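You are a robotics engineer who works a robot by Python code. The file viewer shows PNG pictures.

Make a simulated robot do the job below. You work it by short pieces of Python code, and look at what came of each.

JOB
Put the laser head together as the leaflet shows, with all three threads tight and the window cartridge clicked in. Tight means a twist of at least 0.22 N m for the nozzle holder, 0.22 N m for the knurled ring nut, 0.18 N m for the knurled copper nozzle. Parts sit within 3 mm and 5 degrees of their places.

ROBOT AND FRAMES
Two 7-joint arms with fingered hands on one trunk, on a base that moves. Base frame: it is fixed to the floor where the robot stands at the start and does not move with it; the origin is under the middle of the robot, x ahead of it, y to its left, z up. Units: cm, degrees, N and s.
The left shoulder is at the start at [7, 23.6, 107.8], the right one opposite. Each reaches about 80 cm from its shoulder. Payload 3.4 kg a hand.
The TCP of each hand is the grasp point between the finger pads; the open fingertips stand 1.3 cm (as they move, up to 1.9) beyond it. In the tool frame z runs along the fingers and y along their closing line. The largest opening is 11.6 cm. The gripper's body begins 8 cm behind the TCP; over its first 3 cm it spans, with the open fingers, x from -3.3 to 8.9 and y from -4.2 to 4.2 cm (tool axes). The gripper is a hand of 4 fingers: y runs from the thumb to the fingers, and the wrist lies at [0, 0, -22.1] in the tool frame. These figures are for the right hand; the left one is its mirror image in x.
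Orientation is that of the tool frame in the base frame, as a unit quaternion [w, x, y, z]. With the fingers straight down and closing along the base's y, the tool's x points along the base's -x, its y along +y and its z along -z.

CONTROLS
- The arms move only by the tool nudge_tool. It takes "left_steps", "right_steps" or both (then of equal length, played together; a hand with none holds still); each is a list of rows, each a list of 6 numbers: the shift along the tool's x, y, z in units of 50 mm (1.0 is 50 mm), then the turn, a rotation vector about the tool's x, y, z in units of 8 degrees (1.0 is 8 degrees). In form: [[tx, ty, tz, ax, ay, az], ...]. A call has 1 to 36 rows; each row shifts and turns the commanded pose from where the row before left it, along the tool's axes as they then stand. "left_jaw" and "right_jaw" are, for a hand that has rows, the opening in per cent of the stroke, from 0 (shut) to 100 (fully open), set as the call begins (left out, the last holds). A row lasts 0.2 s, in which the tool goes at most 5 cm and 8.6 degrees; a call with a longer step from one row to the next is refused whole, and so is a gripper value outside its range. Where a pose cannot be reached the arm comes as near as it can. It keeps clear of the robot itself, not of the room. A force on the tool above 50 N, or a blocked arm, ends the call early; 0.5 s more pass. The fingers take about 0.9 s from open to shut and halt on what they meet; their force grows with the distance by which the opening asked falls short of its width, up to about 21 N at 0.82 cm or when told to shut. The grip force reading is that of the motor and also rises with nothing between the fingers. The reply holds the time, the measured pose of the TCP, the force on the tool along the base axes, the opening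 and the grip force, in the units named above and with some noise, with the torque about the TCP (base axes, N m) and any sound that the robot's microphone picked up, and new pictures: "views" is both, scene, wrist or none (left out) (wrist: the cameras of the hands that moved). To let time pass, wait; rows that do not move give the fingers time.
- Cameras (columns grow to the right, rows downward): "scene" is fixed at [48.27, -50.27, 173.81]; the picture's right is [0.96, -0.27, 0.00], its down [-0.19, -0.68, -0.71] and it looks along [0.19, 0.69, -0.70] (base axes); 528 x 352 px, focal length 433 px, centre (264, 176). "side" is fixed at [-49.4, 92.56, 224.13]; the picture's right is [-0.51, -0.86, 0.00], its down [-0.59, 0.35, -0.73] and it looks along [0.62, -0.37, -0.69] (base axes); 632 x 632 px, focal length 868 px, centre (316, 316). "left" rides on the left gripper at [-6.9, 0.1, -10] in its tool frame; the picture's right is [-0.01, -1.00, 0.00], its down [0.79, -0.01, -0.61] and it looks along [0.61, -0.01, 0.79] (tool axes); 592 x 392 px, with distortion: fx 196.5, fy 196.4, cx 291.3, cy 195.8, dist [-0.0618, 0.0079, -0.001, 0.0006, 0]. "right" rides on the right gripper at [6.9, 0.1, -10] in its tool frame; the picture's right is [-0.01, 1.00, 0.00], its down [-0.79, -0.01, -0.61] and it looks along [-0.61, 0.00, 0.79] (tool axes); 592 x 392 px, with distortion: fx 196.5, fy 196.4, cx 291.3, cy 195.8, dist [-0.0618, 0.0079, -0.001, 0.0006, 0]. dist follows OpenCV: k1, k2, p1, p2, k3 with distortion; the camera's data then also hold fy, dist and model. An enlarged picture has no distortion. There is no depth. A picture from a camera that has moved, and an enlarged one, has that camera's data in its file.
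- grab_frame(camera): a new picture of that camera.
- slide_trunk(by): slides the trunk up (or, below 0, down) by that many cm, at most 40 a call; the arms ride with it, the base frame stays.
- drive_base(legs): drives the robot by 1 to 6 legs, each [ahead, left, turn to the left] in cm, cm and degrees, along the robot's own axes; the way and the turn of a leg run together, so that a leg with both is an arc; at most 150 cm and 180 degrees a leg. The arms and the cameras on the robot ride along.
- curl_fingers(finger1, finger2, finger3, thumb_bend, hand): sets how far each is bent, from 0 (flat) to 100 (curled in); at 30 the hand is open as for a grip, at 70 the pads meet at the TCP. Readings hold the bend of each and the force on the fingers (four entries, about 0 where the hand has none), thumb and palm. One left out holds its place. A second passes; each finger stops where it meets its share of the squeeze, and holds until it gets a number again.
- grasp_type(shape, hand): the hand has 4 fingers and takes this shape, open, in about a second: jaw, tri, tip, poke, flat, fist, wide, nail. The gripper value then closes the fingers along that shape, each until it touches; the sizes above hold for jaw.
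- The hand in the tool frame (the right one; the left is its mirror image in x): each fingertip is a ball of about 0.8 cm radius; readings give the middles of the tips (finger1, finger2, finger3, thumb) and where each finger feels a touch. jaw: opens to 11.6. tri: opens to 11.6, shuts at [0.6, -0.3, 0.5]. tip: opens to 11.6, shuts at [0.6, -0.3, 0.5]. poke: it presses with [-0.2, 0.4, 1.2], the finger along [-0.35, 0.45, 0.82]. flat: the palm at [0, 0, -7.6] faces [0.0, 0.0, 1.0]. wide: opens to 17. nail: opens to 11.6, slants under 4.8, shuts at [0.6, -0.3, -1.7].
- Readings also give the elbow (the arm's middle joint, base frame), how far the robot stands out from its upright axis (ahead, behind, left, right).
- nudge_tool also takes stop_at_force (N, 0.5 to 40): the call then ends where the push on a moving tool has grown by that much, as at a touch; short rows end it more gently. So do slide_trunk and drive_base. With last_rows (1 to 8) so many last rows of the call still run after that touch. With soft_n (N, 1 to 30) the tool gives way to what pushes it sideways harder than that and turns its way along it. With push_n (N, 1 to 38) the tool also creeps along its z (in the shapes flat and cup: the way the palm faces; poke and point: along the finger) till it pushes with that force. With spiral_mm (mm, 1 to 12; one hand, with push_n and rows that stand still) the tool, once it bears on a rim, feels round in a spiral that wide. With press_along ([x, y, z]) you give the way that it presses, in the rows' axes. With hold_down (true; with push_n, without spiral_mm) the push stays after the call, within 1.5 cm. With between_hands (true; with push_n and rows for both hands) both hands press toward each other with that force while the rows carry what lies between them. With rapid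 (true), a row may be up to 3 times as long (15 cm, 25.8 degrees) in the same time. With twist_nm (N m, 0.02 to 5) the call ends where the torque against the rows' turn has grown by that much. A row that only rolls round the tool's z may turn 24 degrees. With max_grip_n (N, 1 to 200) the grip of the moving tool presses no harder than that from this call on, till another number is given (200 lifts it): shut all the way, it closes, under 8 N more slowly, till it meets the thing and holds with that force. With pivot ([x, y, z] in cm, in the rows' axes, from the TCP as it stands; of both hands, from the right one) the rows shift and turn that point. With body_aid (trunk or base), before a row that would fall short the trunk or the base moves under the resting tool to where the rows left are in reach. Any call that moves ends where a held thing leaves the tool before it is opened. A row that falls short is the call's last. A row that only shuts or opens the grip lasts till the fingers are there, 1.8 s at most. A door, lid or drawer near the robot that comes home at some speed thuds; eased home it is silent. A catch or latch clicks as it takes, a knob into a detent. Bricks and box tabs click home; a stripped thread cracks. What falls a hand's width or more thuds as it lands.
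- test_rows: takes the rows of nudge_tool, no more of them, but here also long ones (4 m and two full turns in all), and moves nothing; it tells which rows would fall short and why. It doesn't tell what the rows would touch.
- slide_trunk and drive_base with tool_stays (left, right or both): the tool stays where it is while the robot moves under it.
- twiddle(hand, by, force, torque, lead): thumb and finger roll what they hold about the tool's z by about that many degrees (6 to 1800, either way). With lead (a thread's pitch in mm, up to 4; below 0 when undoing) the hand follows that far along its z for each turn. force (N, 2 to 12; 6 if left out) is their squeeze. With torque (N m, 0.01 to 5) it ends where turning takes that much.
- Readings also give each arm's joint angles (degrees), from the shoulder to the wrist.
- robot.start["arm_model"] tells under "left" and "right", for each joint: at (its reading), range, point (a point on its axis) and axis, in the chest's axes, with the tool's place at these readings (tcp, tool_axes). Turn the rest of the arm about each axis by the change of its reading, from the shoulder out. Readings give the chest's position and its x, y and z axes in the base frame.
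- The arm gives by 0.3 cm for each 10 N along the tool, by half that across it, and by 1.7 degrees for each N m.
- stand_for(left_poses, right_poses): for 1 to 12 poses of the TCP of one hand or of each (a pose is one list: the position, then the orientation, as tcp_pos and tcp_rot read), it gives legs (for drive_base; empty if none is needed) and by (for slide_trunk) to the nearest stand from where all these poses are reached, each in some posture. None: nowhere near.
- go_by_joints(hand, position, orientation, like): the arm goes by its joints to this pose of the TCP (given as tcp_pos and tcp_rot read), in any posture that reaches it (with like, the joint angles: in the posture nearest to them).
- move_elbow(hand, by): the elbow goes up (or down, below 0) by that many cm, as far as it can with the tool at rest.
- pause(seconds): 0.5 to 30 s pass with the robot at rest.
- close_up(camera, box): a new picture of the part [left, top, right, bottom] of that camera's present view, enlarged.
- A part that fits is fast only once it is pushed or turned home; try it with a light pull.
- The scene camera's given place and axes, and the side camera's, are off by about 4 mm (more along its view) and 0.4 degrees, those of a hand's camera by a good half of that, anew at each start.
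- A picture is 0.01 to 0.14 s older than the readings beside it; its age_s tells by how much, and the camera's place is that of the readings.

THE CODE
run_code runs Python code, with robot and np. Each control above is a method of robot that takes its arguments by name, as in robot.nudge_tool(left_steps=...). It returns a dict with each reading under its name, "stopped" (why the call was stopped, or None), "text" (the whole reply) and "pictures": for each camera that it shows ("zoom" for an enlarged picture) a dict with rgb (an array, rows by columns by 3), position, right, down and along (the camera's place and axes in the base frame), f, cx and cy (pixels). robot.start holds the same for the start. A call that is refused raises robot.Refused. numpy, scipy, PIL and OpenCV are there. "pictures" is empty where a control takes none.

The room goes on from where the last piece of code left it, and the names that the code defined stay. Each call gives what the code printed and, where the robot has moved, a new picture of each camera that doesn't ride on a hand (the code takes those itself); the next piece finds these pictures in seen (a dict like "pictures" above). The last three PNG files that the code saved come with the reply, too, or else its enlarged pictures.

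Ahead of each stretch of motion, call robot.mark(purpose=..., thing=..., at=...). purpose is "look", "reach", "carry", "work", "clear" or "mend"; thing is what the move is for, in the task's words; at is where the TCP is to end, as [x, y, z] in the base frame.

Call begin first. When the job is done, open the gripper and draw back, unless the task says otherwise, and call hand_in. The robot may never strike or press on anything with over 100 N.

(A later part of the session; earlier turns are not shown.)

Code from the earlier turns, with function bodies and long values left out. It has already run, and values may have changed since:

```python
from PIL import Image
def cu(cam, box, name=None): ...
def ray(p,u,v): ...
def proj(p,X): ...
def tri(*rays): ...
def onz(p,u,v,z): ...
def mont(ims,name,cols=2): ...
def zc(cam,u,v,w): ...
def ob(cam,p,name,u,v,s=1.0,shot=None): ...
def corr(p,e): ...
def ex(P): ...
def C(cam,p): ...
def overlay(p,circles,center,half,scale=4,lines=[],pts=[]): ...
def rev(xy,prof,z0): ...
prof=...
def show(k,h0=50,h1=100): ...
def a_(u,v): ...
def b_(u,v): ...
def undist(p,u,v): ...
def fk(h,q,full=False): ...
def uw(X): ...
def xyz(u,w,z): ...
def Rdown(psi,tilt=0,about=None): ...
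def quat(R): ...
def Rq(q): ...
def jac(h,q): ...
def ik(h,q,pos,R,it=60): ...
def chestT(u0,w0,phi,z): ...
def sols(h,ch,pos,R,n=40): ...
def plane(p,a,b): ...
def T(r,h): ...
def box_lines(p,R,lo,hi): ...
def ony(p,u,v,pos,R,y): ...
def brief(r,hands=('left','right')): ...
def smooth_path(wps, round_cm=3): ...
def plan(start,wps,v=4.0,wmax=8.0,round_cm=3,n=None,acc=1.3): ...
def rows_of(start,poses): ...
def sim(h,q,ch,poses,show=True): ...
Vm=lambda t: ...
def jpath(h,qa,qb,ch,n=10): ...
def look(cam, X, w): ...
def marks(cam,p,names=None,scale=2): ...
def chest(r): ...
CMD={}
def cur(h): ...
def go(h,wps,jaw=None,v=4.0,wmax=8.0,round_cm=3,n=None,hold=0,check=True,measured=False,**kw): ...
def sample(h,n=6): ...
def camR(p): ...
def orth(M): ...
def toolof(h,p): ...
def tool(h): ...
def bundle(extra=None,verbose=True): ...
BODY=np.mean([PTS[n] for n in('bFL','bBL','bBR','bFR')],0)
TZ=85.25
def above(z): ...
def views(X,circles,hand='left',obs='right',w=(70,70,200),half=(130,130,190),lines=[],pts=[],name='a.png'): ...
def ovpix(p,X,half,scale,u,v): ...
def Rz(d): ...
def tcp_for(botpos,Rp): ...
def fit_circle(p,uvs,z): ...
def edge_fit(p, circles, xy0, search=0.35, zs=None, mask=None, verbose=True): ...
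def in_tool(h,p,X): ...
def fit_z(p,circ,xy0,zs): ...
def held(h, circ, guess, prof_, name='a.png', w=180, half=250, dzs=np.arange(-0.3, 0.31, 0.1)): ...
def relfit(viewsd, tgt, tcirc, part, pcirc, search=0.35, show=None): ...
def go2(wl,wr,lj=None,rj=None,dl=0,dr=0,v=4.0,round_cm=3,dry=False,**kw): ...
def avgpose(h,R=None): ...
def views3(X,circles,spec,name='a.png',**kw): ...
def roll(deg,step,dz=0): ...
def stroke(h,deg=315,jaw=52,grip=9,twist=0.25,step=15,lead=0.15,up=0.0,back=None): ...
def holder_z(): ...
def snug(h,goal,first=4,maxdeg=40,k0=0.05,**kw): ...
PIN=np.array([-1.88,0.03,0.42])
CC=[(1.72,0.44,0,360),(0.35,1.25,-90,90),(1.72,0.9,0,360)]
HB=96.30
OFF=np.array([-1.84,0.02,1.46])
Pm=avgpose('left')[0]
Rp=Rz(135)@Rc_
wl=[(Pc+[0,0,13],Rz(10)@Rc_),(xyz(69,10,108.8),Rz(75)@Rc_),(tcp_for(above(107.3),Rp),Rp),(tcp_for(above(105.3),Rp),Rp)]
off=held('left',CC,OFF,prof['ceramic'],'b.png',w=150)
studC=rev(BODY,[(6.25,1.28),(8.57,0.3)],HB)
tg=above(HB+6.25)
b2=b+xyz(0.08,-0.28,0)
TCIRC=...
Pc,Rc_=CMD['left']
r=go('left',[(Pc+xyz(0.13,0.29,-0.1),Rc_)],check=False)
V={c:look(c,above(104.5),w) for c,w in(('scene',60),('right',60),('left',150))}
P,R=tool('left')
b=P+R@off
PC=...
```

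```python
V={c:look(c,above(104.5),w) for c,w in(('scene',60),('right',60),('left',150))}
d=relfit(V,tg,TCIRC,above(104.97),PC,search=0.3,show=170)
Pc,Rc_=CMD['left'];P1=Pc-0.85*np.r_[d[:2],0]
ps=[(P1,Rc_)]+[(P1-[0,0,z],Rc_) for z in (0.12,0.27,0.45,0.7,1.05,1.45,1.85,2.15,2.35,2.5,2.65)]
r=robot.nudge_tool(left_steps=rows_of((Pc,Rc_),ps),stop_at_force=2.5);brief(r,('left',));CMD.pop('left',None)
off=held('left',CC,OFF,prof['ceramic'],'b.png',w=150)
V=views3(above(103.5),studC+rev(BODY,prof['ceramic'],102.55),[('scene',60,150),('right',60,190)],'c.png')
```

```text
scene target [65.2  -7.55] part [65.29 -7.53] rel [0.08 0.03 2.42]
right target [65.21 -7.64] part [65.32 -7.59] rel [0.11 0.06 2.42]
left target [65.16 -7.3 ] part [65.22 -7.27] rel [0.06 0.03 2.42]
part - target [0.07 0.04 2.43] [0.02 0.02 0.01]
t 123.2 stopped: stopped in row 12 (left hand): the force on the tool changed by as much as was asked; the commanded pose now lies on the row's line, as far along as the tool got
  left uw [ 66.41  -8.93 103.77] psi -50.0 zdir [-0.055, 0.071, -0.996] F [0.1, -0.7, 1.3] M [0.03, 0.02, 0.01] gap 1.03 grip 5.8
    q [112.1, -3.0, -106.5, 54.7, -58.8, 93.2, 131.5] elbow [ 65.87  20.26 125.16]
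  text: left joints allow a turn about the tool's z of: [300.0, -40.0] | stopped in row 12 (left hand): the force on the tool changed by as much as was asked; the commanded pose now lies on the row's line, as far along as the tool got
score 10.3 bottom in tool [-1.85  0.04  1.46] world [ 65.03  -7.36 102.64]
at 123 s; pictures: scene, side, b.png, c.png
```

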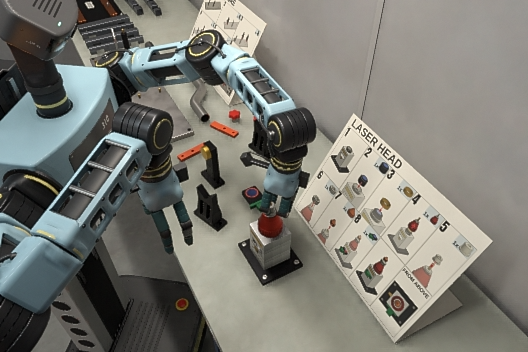

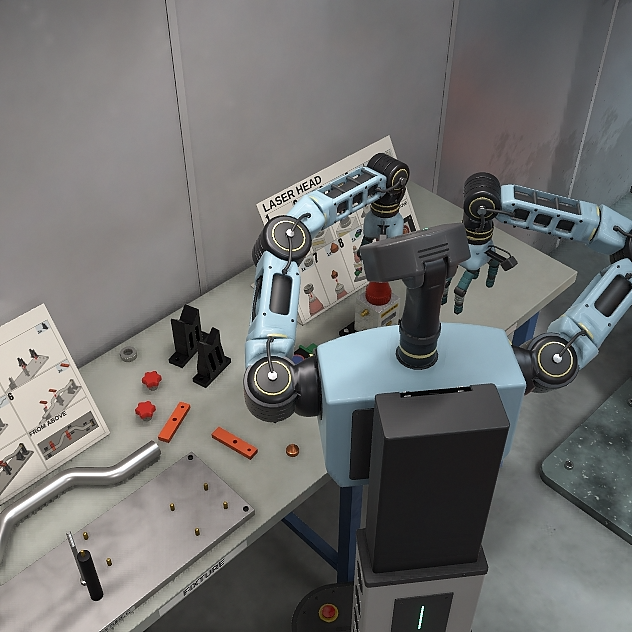

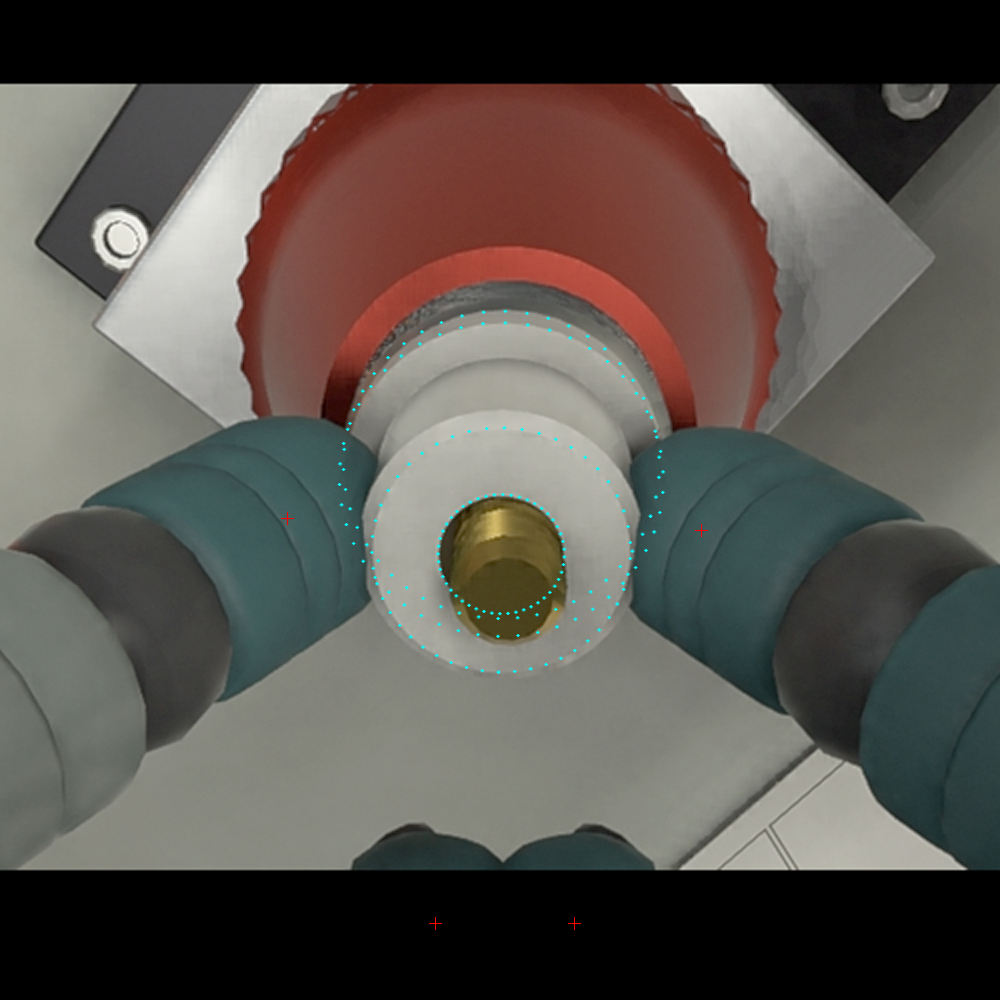

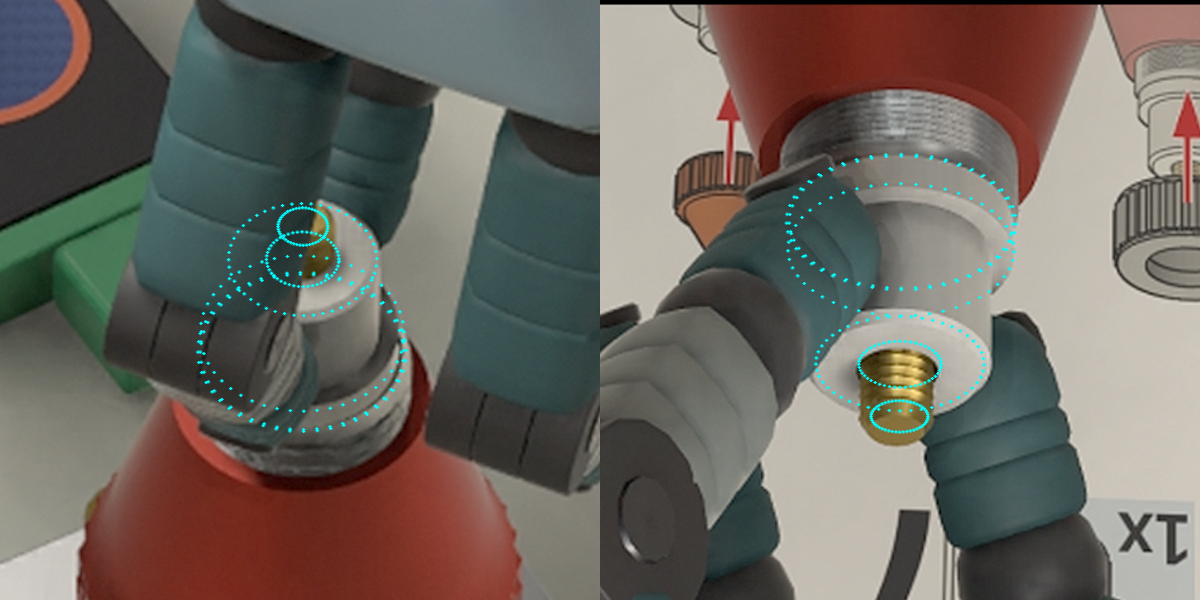

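```python
robot.mark(purpose='clear',thing='ceramic insulator',at=xyz(66.4,-8.9,108).tolist())
r=robot.nudge_tool(left_steps=[[0]*6],left_jaw=41);brief(r,('left',))
P,R=avgpose('left');CMD['left']=(P,R)
Rn=Rdown(0,15);NX=xyz(98.35,37.3,0)
gn=NX+[0,0,TZ+0.78]-Rn@PIN;print(uw(gn))
robot.mark(purpose='reach',thing='knurled ring nut',at=gn.tolist())
wl=[(P+[0,0,5],R),(gn+xyz(-5,-4,17),Rdown(-4,13)),(gn+xyz(-0.8,0,7),Rn),(gn+xyz(-0.2,0,3.0),Rn)]
go('left',wl,round_cm=2.5,check='only')
r=go('left',wl,round_cm=2.5)
prof['nut']=[(0,1.8),(1.3,1.72),(1.3,1.06)]
NC=[(1.3,1.72,0,360),(1.3,1.06,0,360)]
Lx=look('left',NX+[0,0,TZ+.7],150);q=C('left',Lx)
s,dz,nxy=fit_z(q,[(TZ+z,r_,a,b_) for z,r_,a,b_ in NC],NX,np.arange(-.4,.41,.1))
Image.fromarray(overlay(q,rev(nxy,prof['nut'],TZ+dz),[*nxy,TZ+1],190,2)).save('b.png')
nT=in_tool('left',Lx,[*nxy,TZ+dz]);Pc,Rc_=CMD['left'];nW=Pc+Rc_@nT;print(s,dz,nT,uw(nW))
V=views3(above(103.5),studC+rev(BODY,prof['ceramic'],102.55),[('scene',60,150),('right',60,190)],'c.png')
cu('scene',[240,40,360,140],'a.png');
```

```text
t 124.3 stopped: None
  left uw [ 66.41  -8.94 103.75] psi -49.8 zdir [-0.054, 0.073, -0.996] F [-0.3, 1.4, -0.1] M [0.03, 0.01, 0.04] gap 4.77 grip 0.0
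    q [112.1, -3.0, -106.5, 54.8, -58.9, 93.2, 131.5] elbow [ 65.87  20.26 125.16]
  text: left joints allow a turn about the tool's z of: [300.0, -40.0]
[100.06  37.33  86.92]
every row is in reach
left fingertips at the last pose, as now bent (base frame): [[87.8, 55.8, 88.9], [91.3, 56.7, 90.0], [89.9, 62.8, 89.9], [86.4, 62.0, 89.1]]
  end q [ 119.   77. -133.   84.  -93.   65.  135.] maxerr 0.01 elbow [ 70.  55. 118.] min elbow z 118
t 129.5 stopped: None
  left uw [100.    37.18  89.95] psi -0.0 zdir [0.259, -0.002, -0.966] F [0.0, -0.2, -0.1] M [0.01, -0.05, 0.0] gap 4.78 grip 0.1
    q [112.7, 78.6, -124.0, 85.6, -95.5, 67.6, 135.3] elbow [ 69.83  55.11 116.99]
  text: left joints allow a turn about the tool's z of: [300.0, -30.0]
  rows 20 err [ 0.14 -0.15  0.03] [-0.12 -0.05 -0.05]
8.3 -1.1102230246251565e-16 [-2.67 -0.19  3.98] [98.3  37.52 85.38]
at 129 s; pictures: scene, side, b.png, c.png, a.png
```

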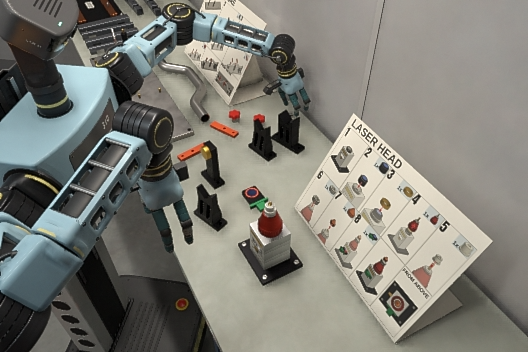

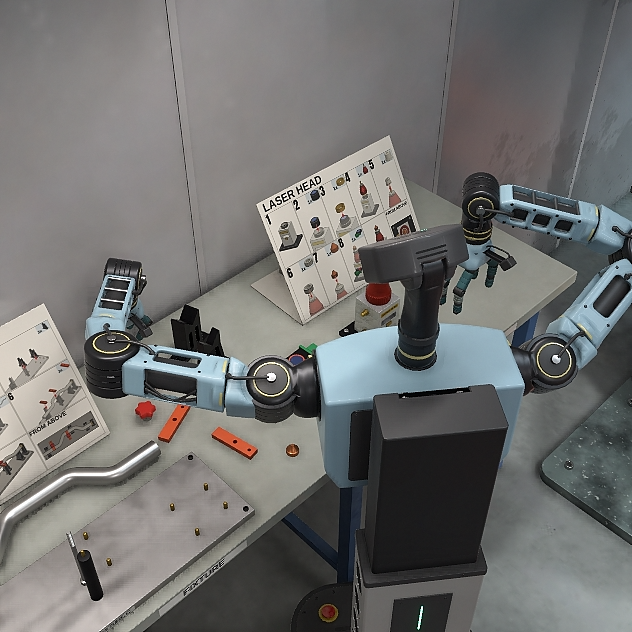

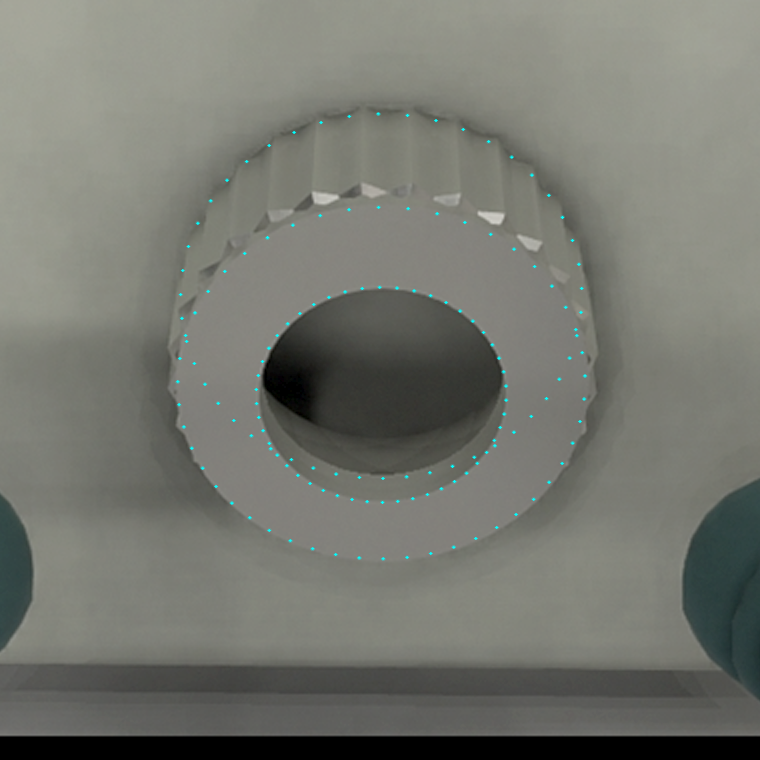

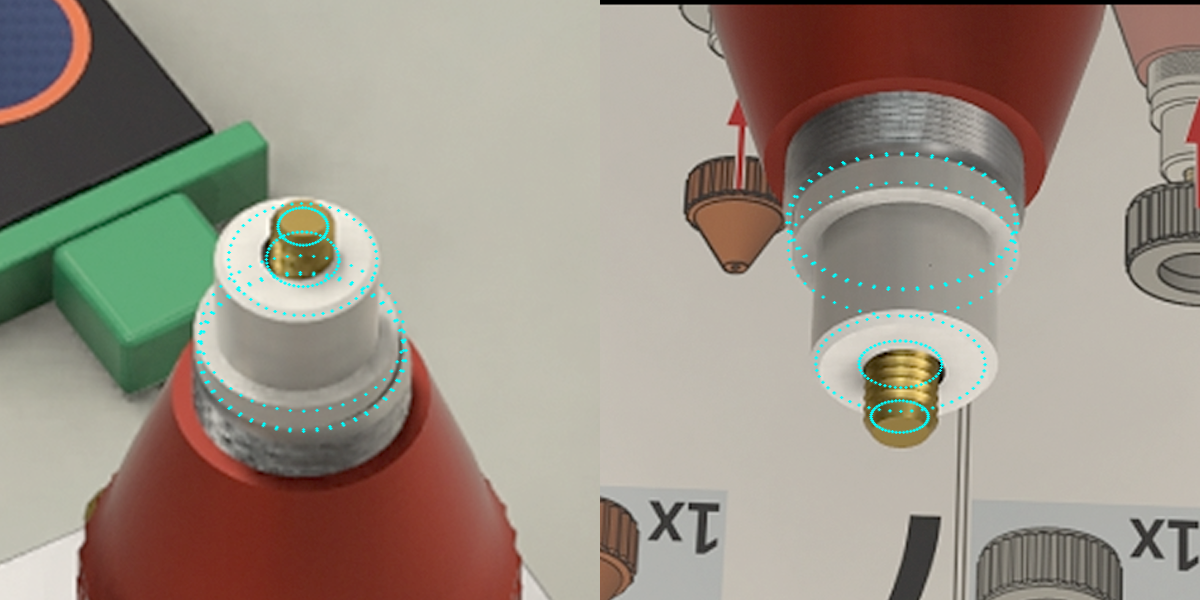

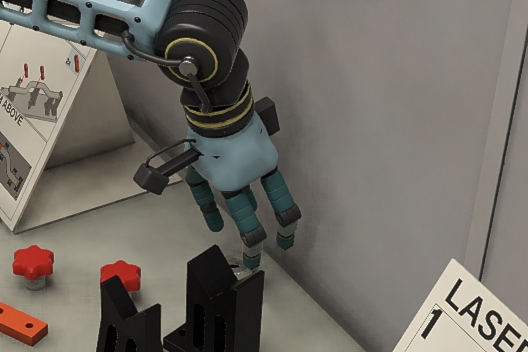

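```python
gn=nW+[0,0,0.74]-Rn@np.array([-1.87,0.02,0.47])
r=go('left',[(gn+[0,0,1.2],Rn),(gn,Rn)],v=0.7,round_cm=0.6,stop_at_force=3)
Lx=look('left',NX+[0,0,TZ+.7],180);q=C('left',Lx);P,R=toolof('left',Lx)
s,dz,nxy=fit_z(q,[(TZ+z,r_,a,b_) for z,r_,a,b_ in NC],NX,np.arange(-.4,.41,.1))
nT=in_tool('left',Lx,[*nxy,TZ+dz+0.74]);print(s,dz,'pinch point in tool',nT,'offset world',uw(R@(nT-[-1.87,0.02,0.47])),r['left_fingertips'],r['left_finger forces'])
Image.fromarray(overlay(q,rev(nxy,prof['nut'],TZ+dz),[*nxy,TZ+1],250,2,pts=[P+R@np.array(t) for t in r['left_fingertips']])).save('b.png')
```

```text
t 131.4 stopped: None
  left uw [100.14  37.34  87.11] psi -0.0 zdir [0.259, -0.002, -0.966] F [-0.3, -0.2, 0.3] M [0.02, -0.01, 0.01] gap 4.78 grip 0.1
    q [108.7, 77.3, -124.9, 83.7, -95.1, 62.8, 135.5] elbow [ 70.29  54.97 116.54]
  text: left joints allow a turn about the tool's z of: [300.0, -30.0]
  rows 7 err [ 0.15 -0.2   0.05] [-0.12 -0.05 -0.05]
9.2 0.09999999999999987 pinch point in tool [-1.96 -0.02  0.5 ] offset world [-0.08  0.04 -0.06] [[-1.88, 3.19, 0.42], [1.85, 3.16, 0.5], [1.86, -3.03, 0.53], [-1.78, -3.22, 0.37]] [0.0, 0.0, 0.0, 0.0, 0.1, 0.0]
at 131 s; pictures: scene, side, b.png
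```

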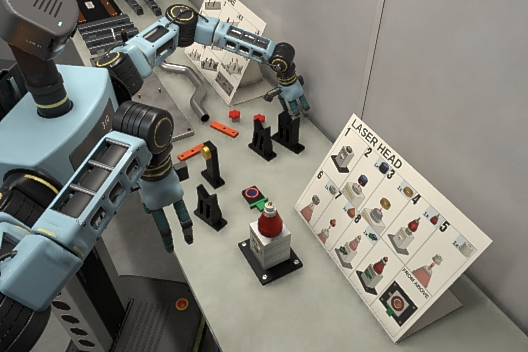

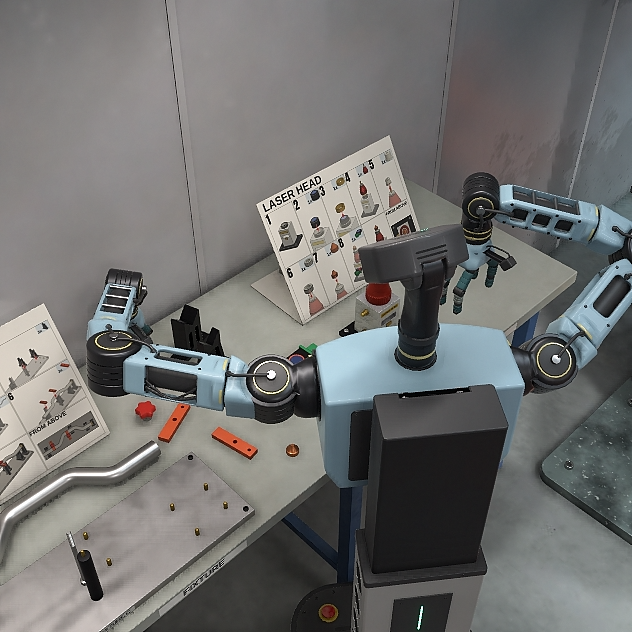

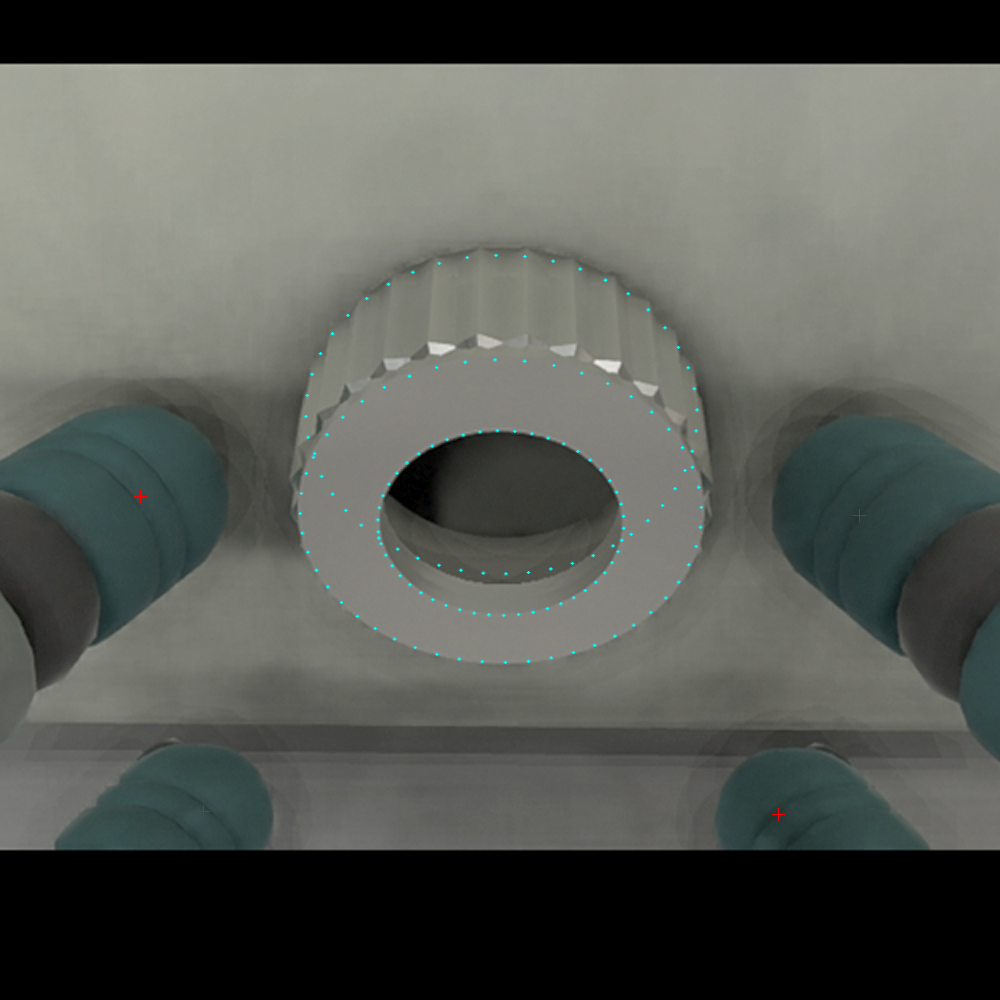

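```python
Pc,Rc_=CMD['left']
r=go('left',[(Pc+xyz(-0.06,0.02,-0.04),Rc_)],jaw=0,max_grip_n=6,hold=10,check=False);print(r['left_fingertips'],r['left_finger forces'])
if r['left_finger forces'][0]<3.5:
    r=robot.pause(seconds=0.5);brief(r,('left',));print(r['left_fingertips'],r['left_finger forces'])
gu=np.array([-1.87,0.02,0.47])+Rc_.T@[0,0,-0.76]
OFF=held('left',NC,gu,prof['nut'],'a.png',w=180)
if r['left_finger forces'][0]>3:
    Pc,Rc_=CMD['left']
    r=go('left',[(Pc+[0,0,1.2],Rc_)],v=0.7,check=False);print(r['left_fingertips'],r['left_finger forces'])
    OFF=held('left',NC,gu,prof['nut'],'b.png',w=180)
```

```text
t 134.4 stopped: None
  left uw [100.09  37.35  87.07] psi -0.2 zdir [0.261, -0.003, -0.965] F [0.4, 1.0, -0.2] M [0.0, -0.01, 0.0] gap 1.95 grip 5.9
    q [108.7, 77.5, -124.9, 84.0, -95.3, 62.8, 135.6] elbow [ 70.15  54.58 116.74]
  text: left joints allow a turn about the tool's z of: [300.0, -30.0]
  rows 11 err [ 0.16 -0.21  0.05] [-0.08 -0.16 -0.28]
[[-1.93, 2.31, 0.5], [1.98, 0.69, 0.5], [1.89, -0.45, 0.56], [-1.86, -2.36, 0.44]] [5.1, 0.0, 0.1, 0.0, 5.2, 0.0]
score 7.5 bottom in tool [-2.06 -0.01  1.21] world [98.39 37.39 85.4 ]
t 135.6 stopped: None
  left uw [99.92 37.32 88.31] psi -0.1 zdir [0.261, -0.003, -0.965] F [-0.5, 0.0, -0.7] M [-0.01, -0.02, -0.02] gap 1.95 grip 5.9
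    q [110.0, 78.3, -123.9, 84.8, -95.6, 64.9, 135.3] elbow [ 70.1   55.07 116.76]
  text: left joints allow a turn about the tool's z of: [300.0, -30.0]
  rows 4 err [-0.01 -0.24  0.09] [-0.1  -0.16 -0.16]
[[-1.93, 2.31, 0.5], [1.98, 0.69, 0.5], [1.89, -0.45, 0.56], [-1.86, -2.36, 0.44]] [5.1, 0.0, 0.0, 0.0, 5.2, 0.0]
score 7.9 bottom in tool [-2.06 -0.01  1.21] world [98.27 37.51 86.56]
at 136 s; pictures: scene, side, a.png, b.png
```

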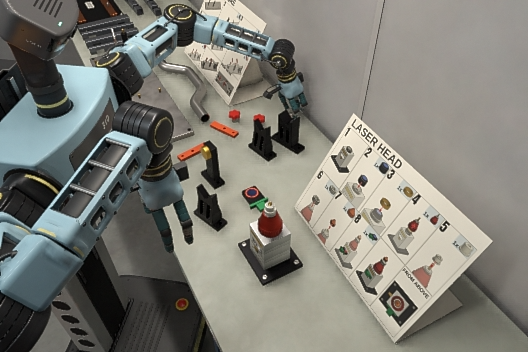

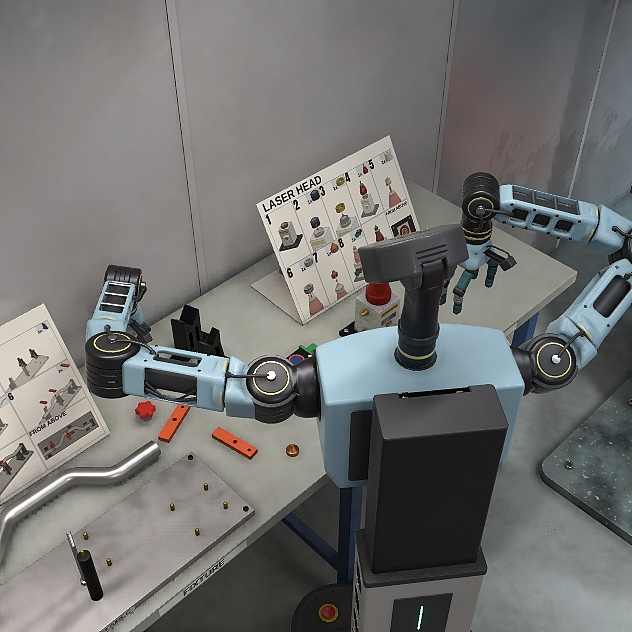

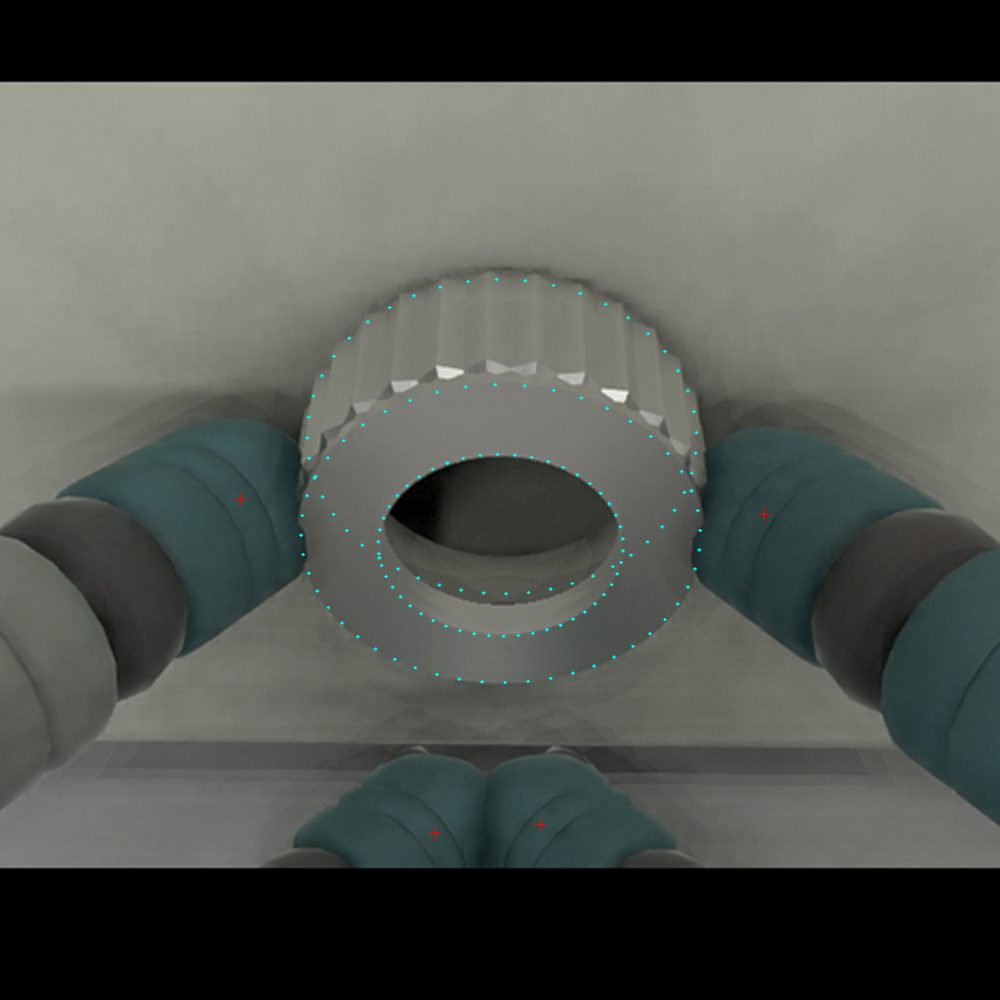

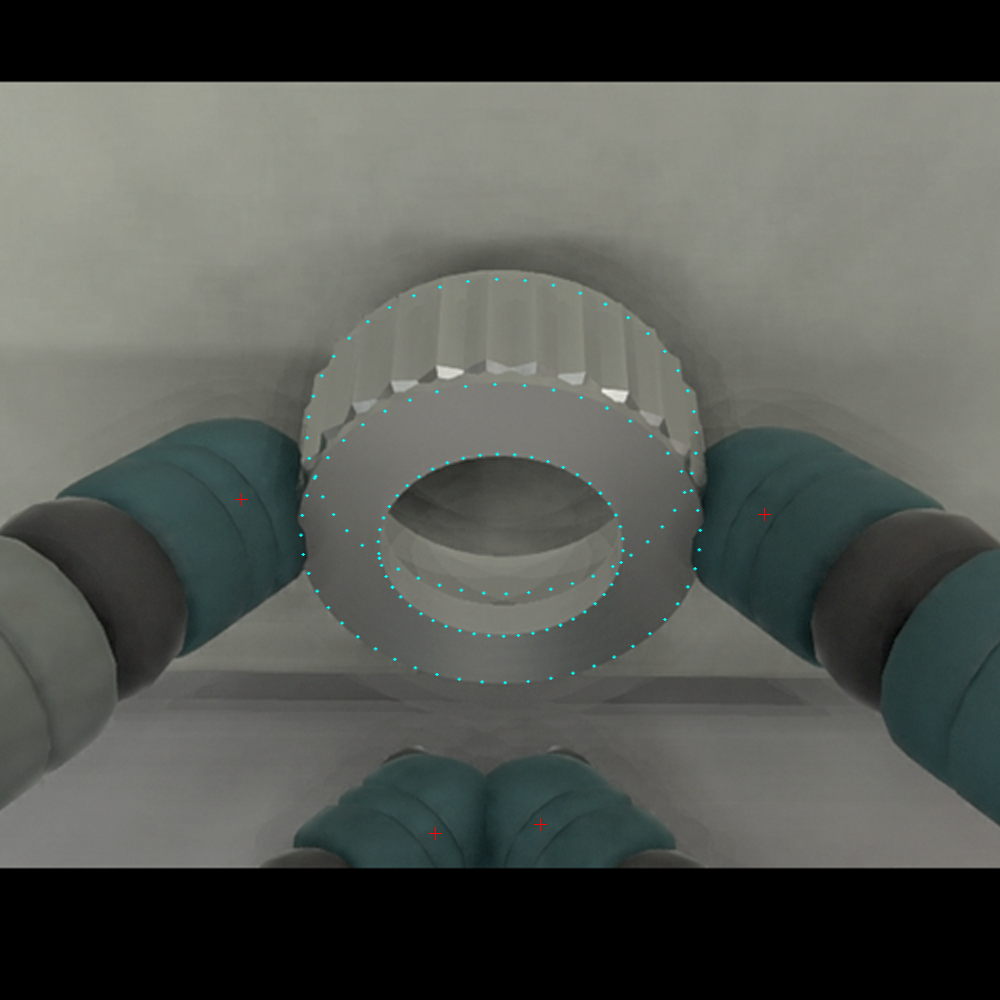

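```python
OFF=np.array([-2.06,-0.01,1.21])
Pc,Rc_=CMD['left'];CMD['left']=(avgpose('left')[0]*0.7+Pc*0.3,Rc_);Pc=CMD['left'][0]
Rp=Rz(-33)@Rc_
robot.mark(purpose='carry',thing='knurled ring nut',at=tcp_for(above(102.3),Rp).tolist())
bias=xyz(0.08,0.2,0.1)
wl=[(Pc+xyz(-1,0,7),Rc_),(Pc+xyz(-5,-3,16),Rz(-3)@Rc_),(tcp_for(above(107.5),Rp)+bias,Rp),(tcp_for(above(104.6),Rp)+bias,Rp)]
go('left',wl,round_cm=2.2,v=3.5,check='only')
r=go('left',wl,round_cm=2.2,v=3.5)
off=held('left',NC,OFF,prof['nut'],'b.png',w=180)
P,R=tool('left');b=P+R@off
cerC=rev(BODY,prof['ceramic'][:3],102.55)
V=views3(above(104.3),cerC+rev(b,prof['nut'],b[2]),[('scene',60,150),('right',60,190),('left',180,190)])
```

```text
every row is in reach
left fingertips at the last pose, as now bent (base frame): [[64.4, 5.8, 105.5], [68.4, 6.0, 106.4], [68.8, 7.1, 106.4], [66.1, 10.2, 105.6]]
  end q [ 117.    8. -101.   81.  -77.   84.  165.] maxerr 0.00 elbow [ 68.  25. 128.] min elbow z 117
t 141.3 stopped: None
  left uw [ 66.73  -8.28 106.46] psi -33.0 zdir [0.218, -0.145, -0.965] F [-0.9, 0.6, -0.8] M [0.03, -0.01, -0.02] gap 1.95 grip 5.9
    q [116.5, 8.5, -100.3, 81.6, -77.9, 84.2, 165.4] elbow [ 68.12  24.9  127.64]
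  text: left joints allow a turn about the tool's z of: [330.0, -10.0]
  rows 23 err [0.06 0.05 0.06] [-0.22 -0.12  0.  ]
score 12.1 bottom in tool [-2.03 -0.01  1.22] world [ 65.36  -7.35 104.75]
at 141 s; pictures: scene, side, b.png, a.png
```

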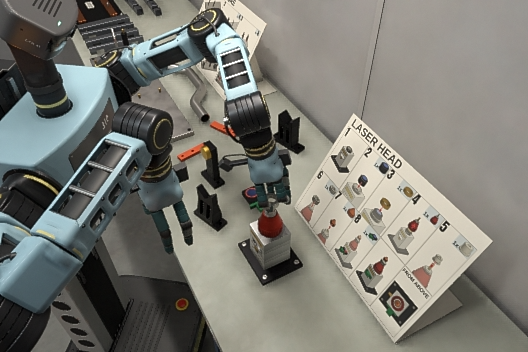

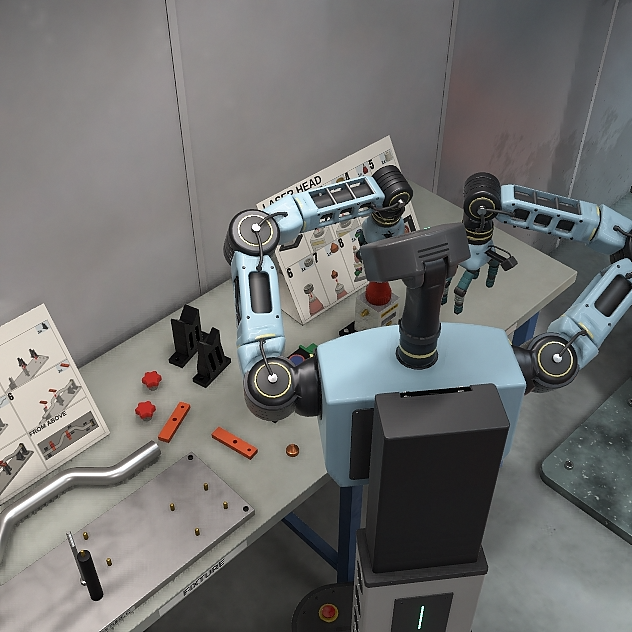

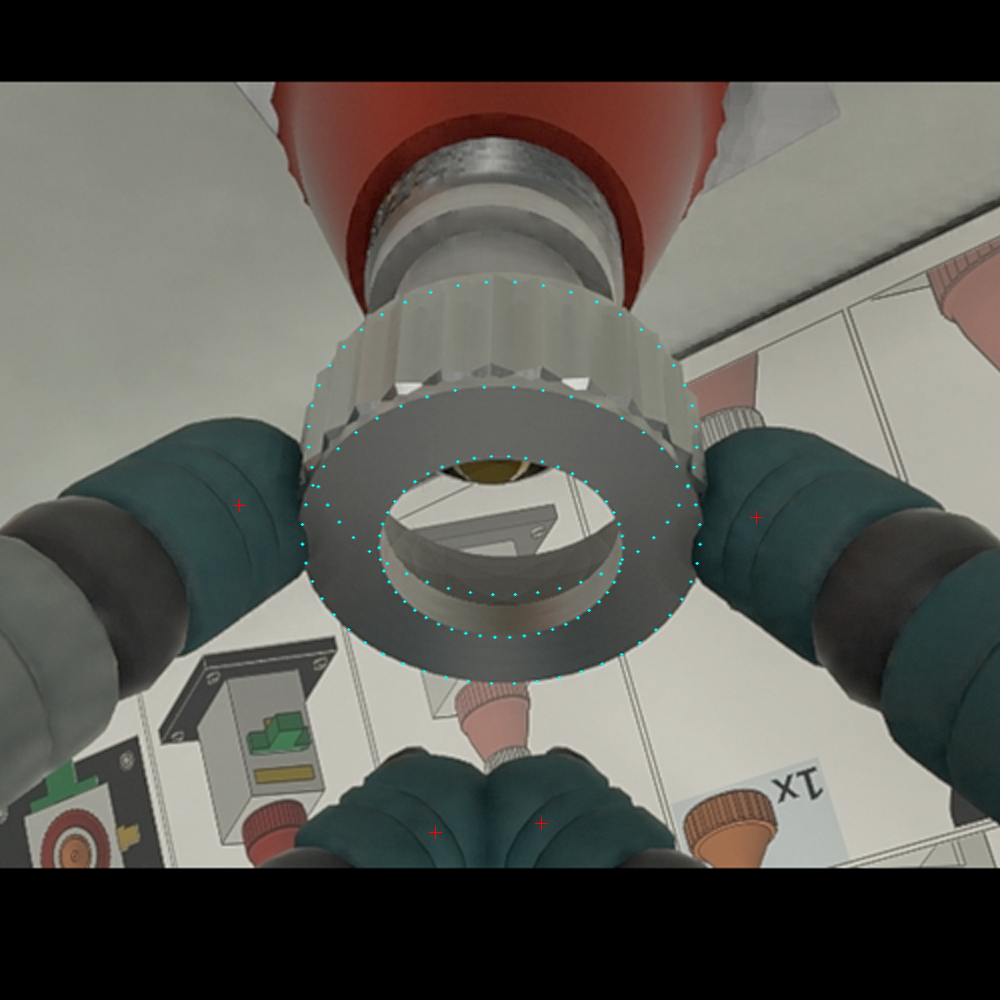

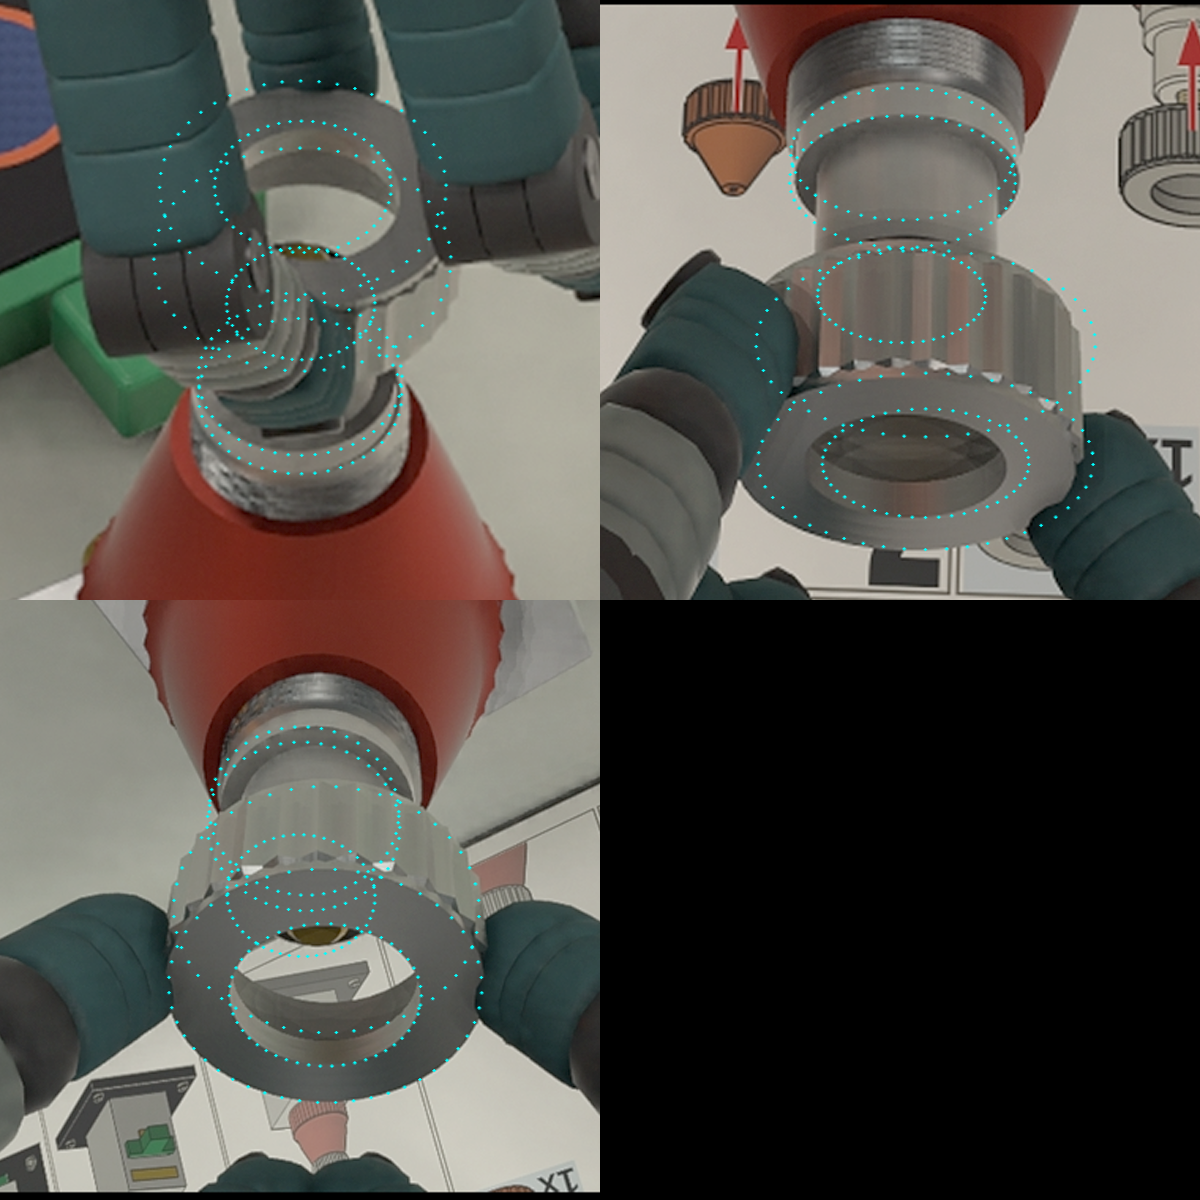

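```python
TC2={'scene':[(-0.85,1.58,-90,90),(-0.85,1.32,-70,70)],'right':[(-0.85,1.32,-80,80),(-0.85,1.58,-80,80)],'left':[(-0.85,1.58,-90,90),(-0.85,1.32,-70,70)]}
PN={'scene':[(1.3,1.04,20,200),(1.3,1.72,130,200),(1.3,1.72,30,60)],'right':[(1.3,1.04,0,360),(1.3,1.72,110,290)],'left':[(1.3,1.04,0,360),(1.3,1.72,100,260)]}
d=relfit(V,tg,TC2,(b+above(b[2]))/2,PN,search=0.35,show=200)
Image.open('a.png').save('c.png')
```

```text
scene target [65.2  -7.57] part [65.41 -7.53] rel [0.2  0.04 2.2 ]
right target [65.18 -7.59] part [65.41 -7.55] rel [0.22 0.04 2.2 ]
left target [65.16 -7.35] part [65.36 -7.35] rel [ 0.2 -0.   2.2]
part - target [0.18 0.02 2.22] [0.01 0.01 0.01]
at 141 s; pictures: none, as the robot has not moved
```

```python
Pc,Rc_=CMD['left']
r=go('left',[(Pc+xyz(-0.19,0.0,-0.2),Rc_),(Pc+xyz(-0.19,0.0,-1.1),Rc_)],v=0.5,round_cm=0,check=False)
V={c:look(c,above(103.8),w) for c,w in(('scene',60),('right',60),('left',180))}
d=relfit(V,tg,TC2,above(103.67),PN,search=0.35,show=200)
Image.fromarray(np.array(Image.open('a.png'))).save('c.png')
```

```text
t 142.6 stopped: None
  left uw [ 66.57  -8.32 105.31] psi -33.0 zdir [0.218, -0.145, -0.965] F [-0.1, 0.7, -0.3] M [0.01, -0.01, -0.06] gap 1.95 grip 5.9
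    q [115.8, 8.5, -100.9, 82.7, -78.6, 83.1, 166.4] elbow [ 68.58  24.84 127.27]
  text: left joints allow a turn about the tool's z of: [330.0, -10.0]
  rows 5 err [0.09 0.02 0.01] [-0.22 -0.12  0.  ]
scene target [65.2  -7.57] part [65.21 -7.47] rel [0.01 0.1  1.12]
right target [65.19 -7.59] part [65.24 -7.52] rel [0.05 0.07 1.12]
left target [65.01 -7.35] part [65.03 -7.33] rel [0.02 0.02 1.12]
part - target [-0.02  0.06  1.17] [0.01 0.01 0.01]
at 143 s; pictures: scene, side
```

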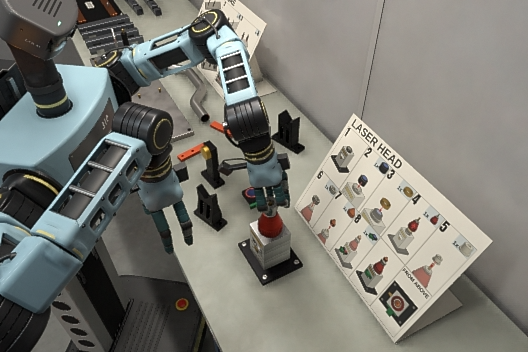

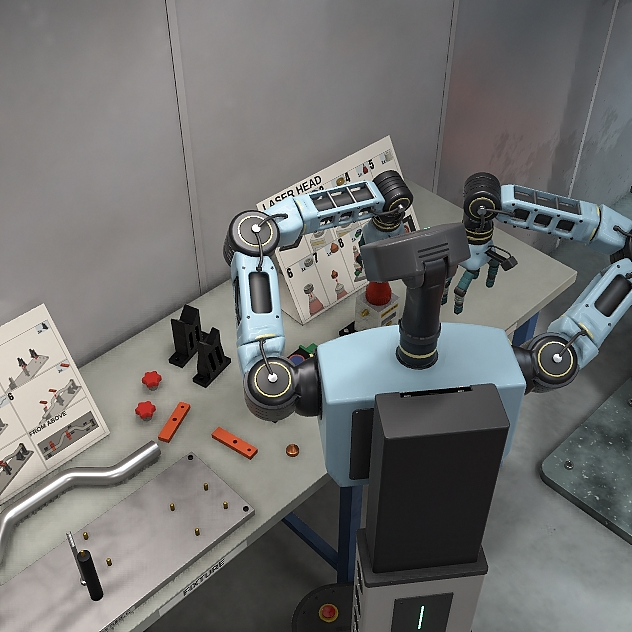

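```python
Pc,Rc_=CMD['left'];P1=Pc+xyz(0.0,-0.045,0)
ps=[(P1-[0,0,z],Rc_) for z in (0.12,0.28,0.45,0.62,0.8,1.0,1.2,1.35,1.5,1.65,1.8,1.95)]
r=robot.nudge_tool(left_steps=rows_of((Pc,Rc_),ps),stop_at_force=2.5);brief(r,('left',));CMD.pop('left',None)
off=held('left',NC,OFF,prof['nut'],'b.png',w=180)
V={c:look(c,above(103),w) for c,w in(('scene',60),('right',60),('left',180))}
P,R=tool('left');b=P+R@off
TC3={'scene':[(-0.85,1.58,-90,90)],'right':[(-0.85,1.58,-80,80)],'left':[(-0.85,1.58,-60,60)]}
mont([overlay(C(c,V[c]),rev(BODY,[(5.4,1.58)],HB)+rev(BODY,prof['nut'],b[2]),above(103),h,300/h) for c,h in(('scene',150),('right',190))],'c.png',2)
```

```text
t 145.4 stopped: stopped in row 12 (left hand): the force on the tool changed by as much as was asked; the commanded pose now lies on the row's line, as far along as the tool got
  left uw [ 66.45  -8.32 103.79] psi -33.0 zdir [0.216, -0.144, -0.966] F [0.0, 0.1, 0.5] M [-0.03, -0.05, 0.0] gap 1.97 grip 6.6
    q [114.6, 8.5, -101.8, 83.6, -79.7, 81.7, 167.3] elbow [ 69.1   24.71 126.68]
  text: left joints allow a turn about the tool's z of: [340.0, 0.0] | stopped in row 12 (left hand): the force on the tool changed by as much as was asked; the commanded pose now lies on the row's line, as far along as the tool got
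score 8.7 bottom in tool [-2.05 -0.03  1.11] world [ 65.08  -7.26 102.39]
at 145 s; pictures: scene, side, b.png, c.png
```

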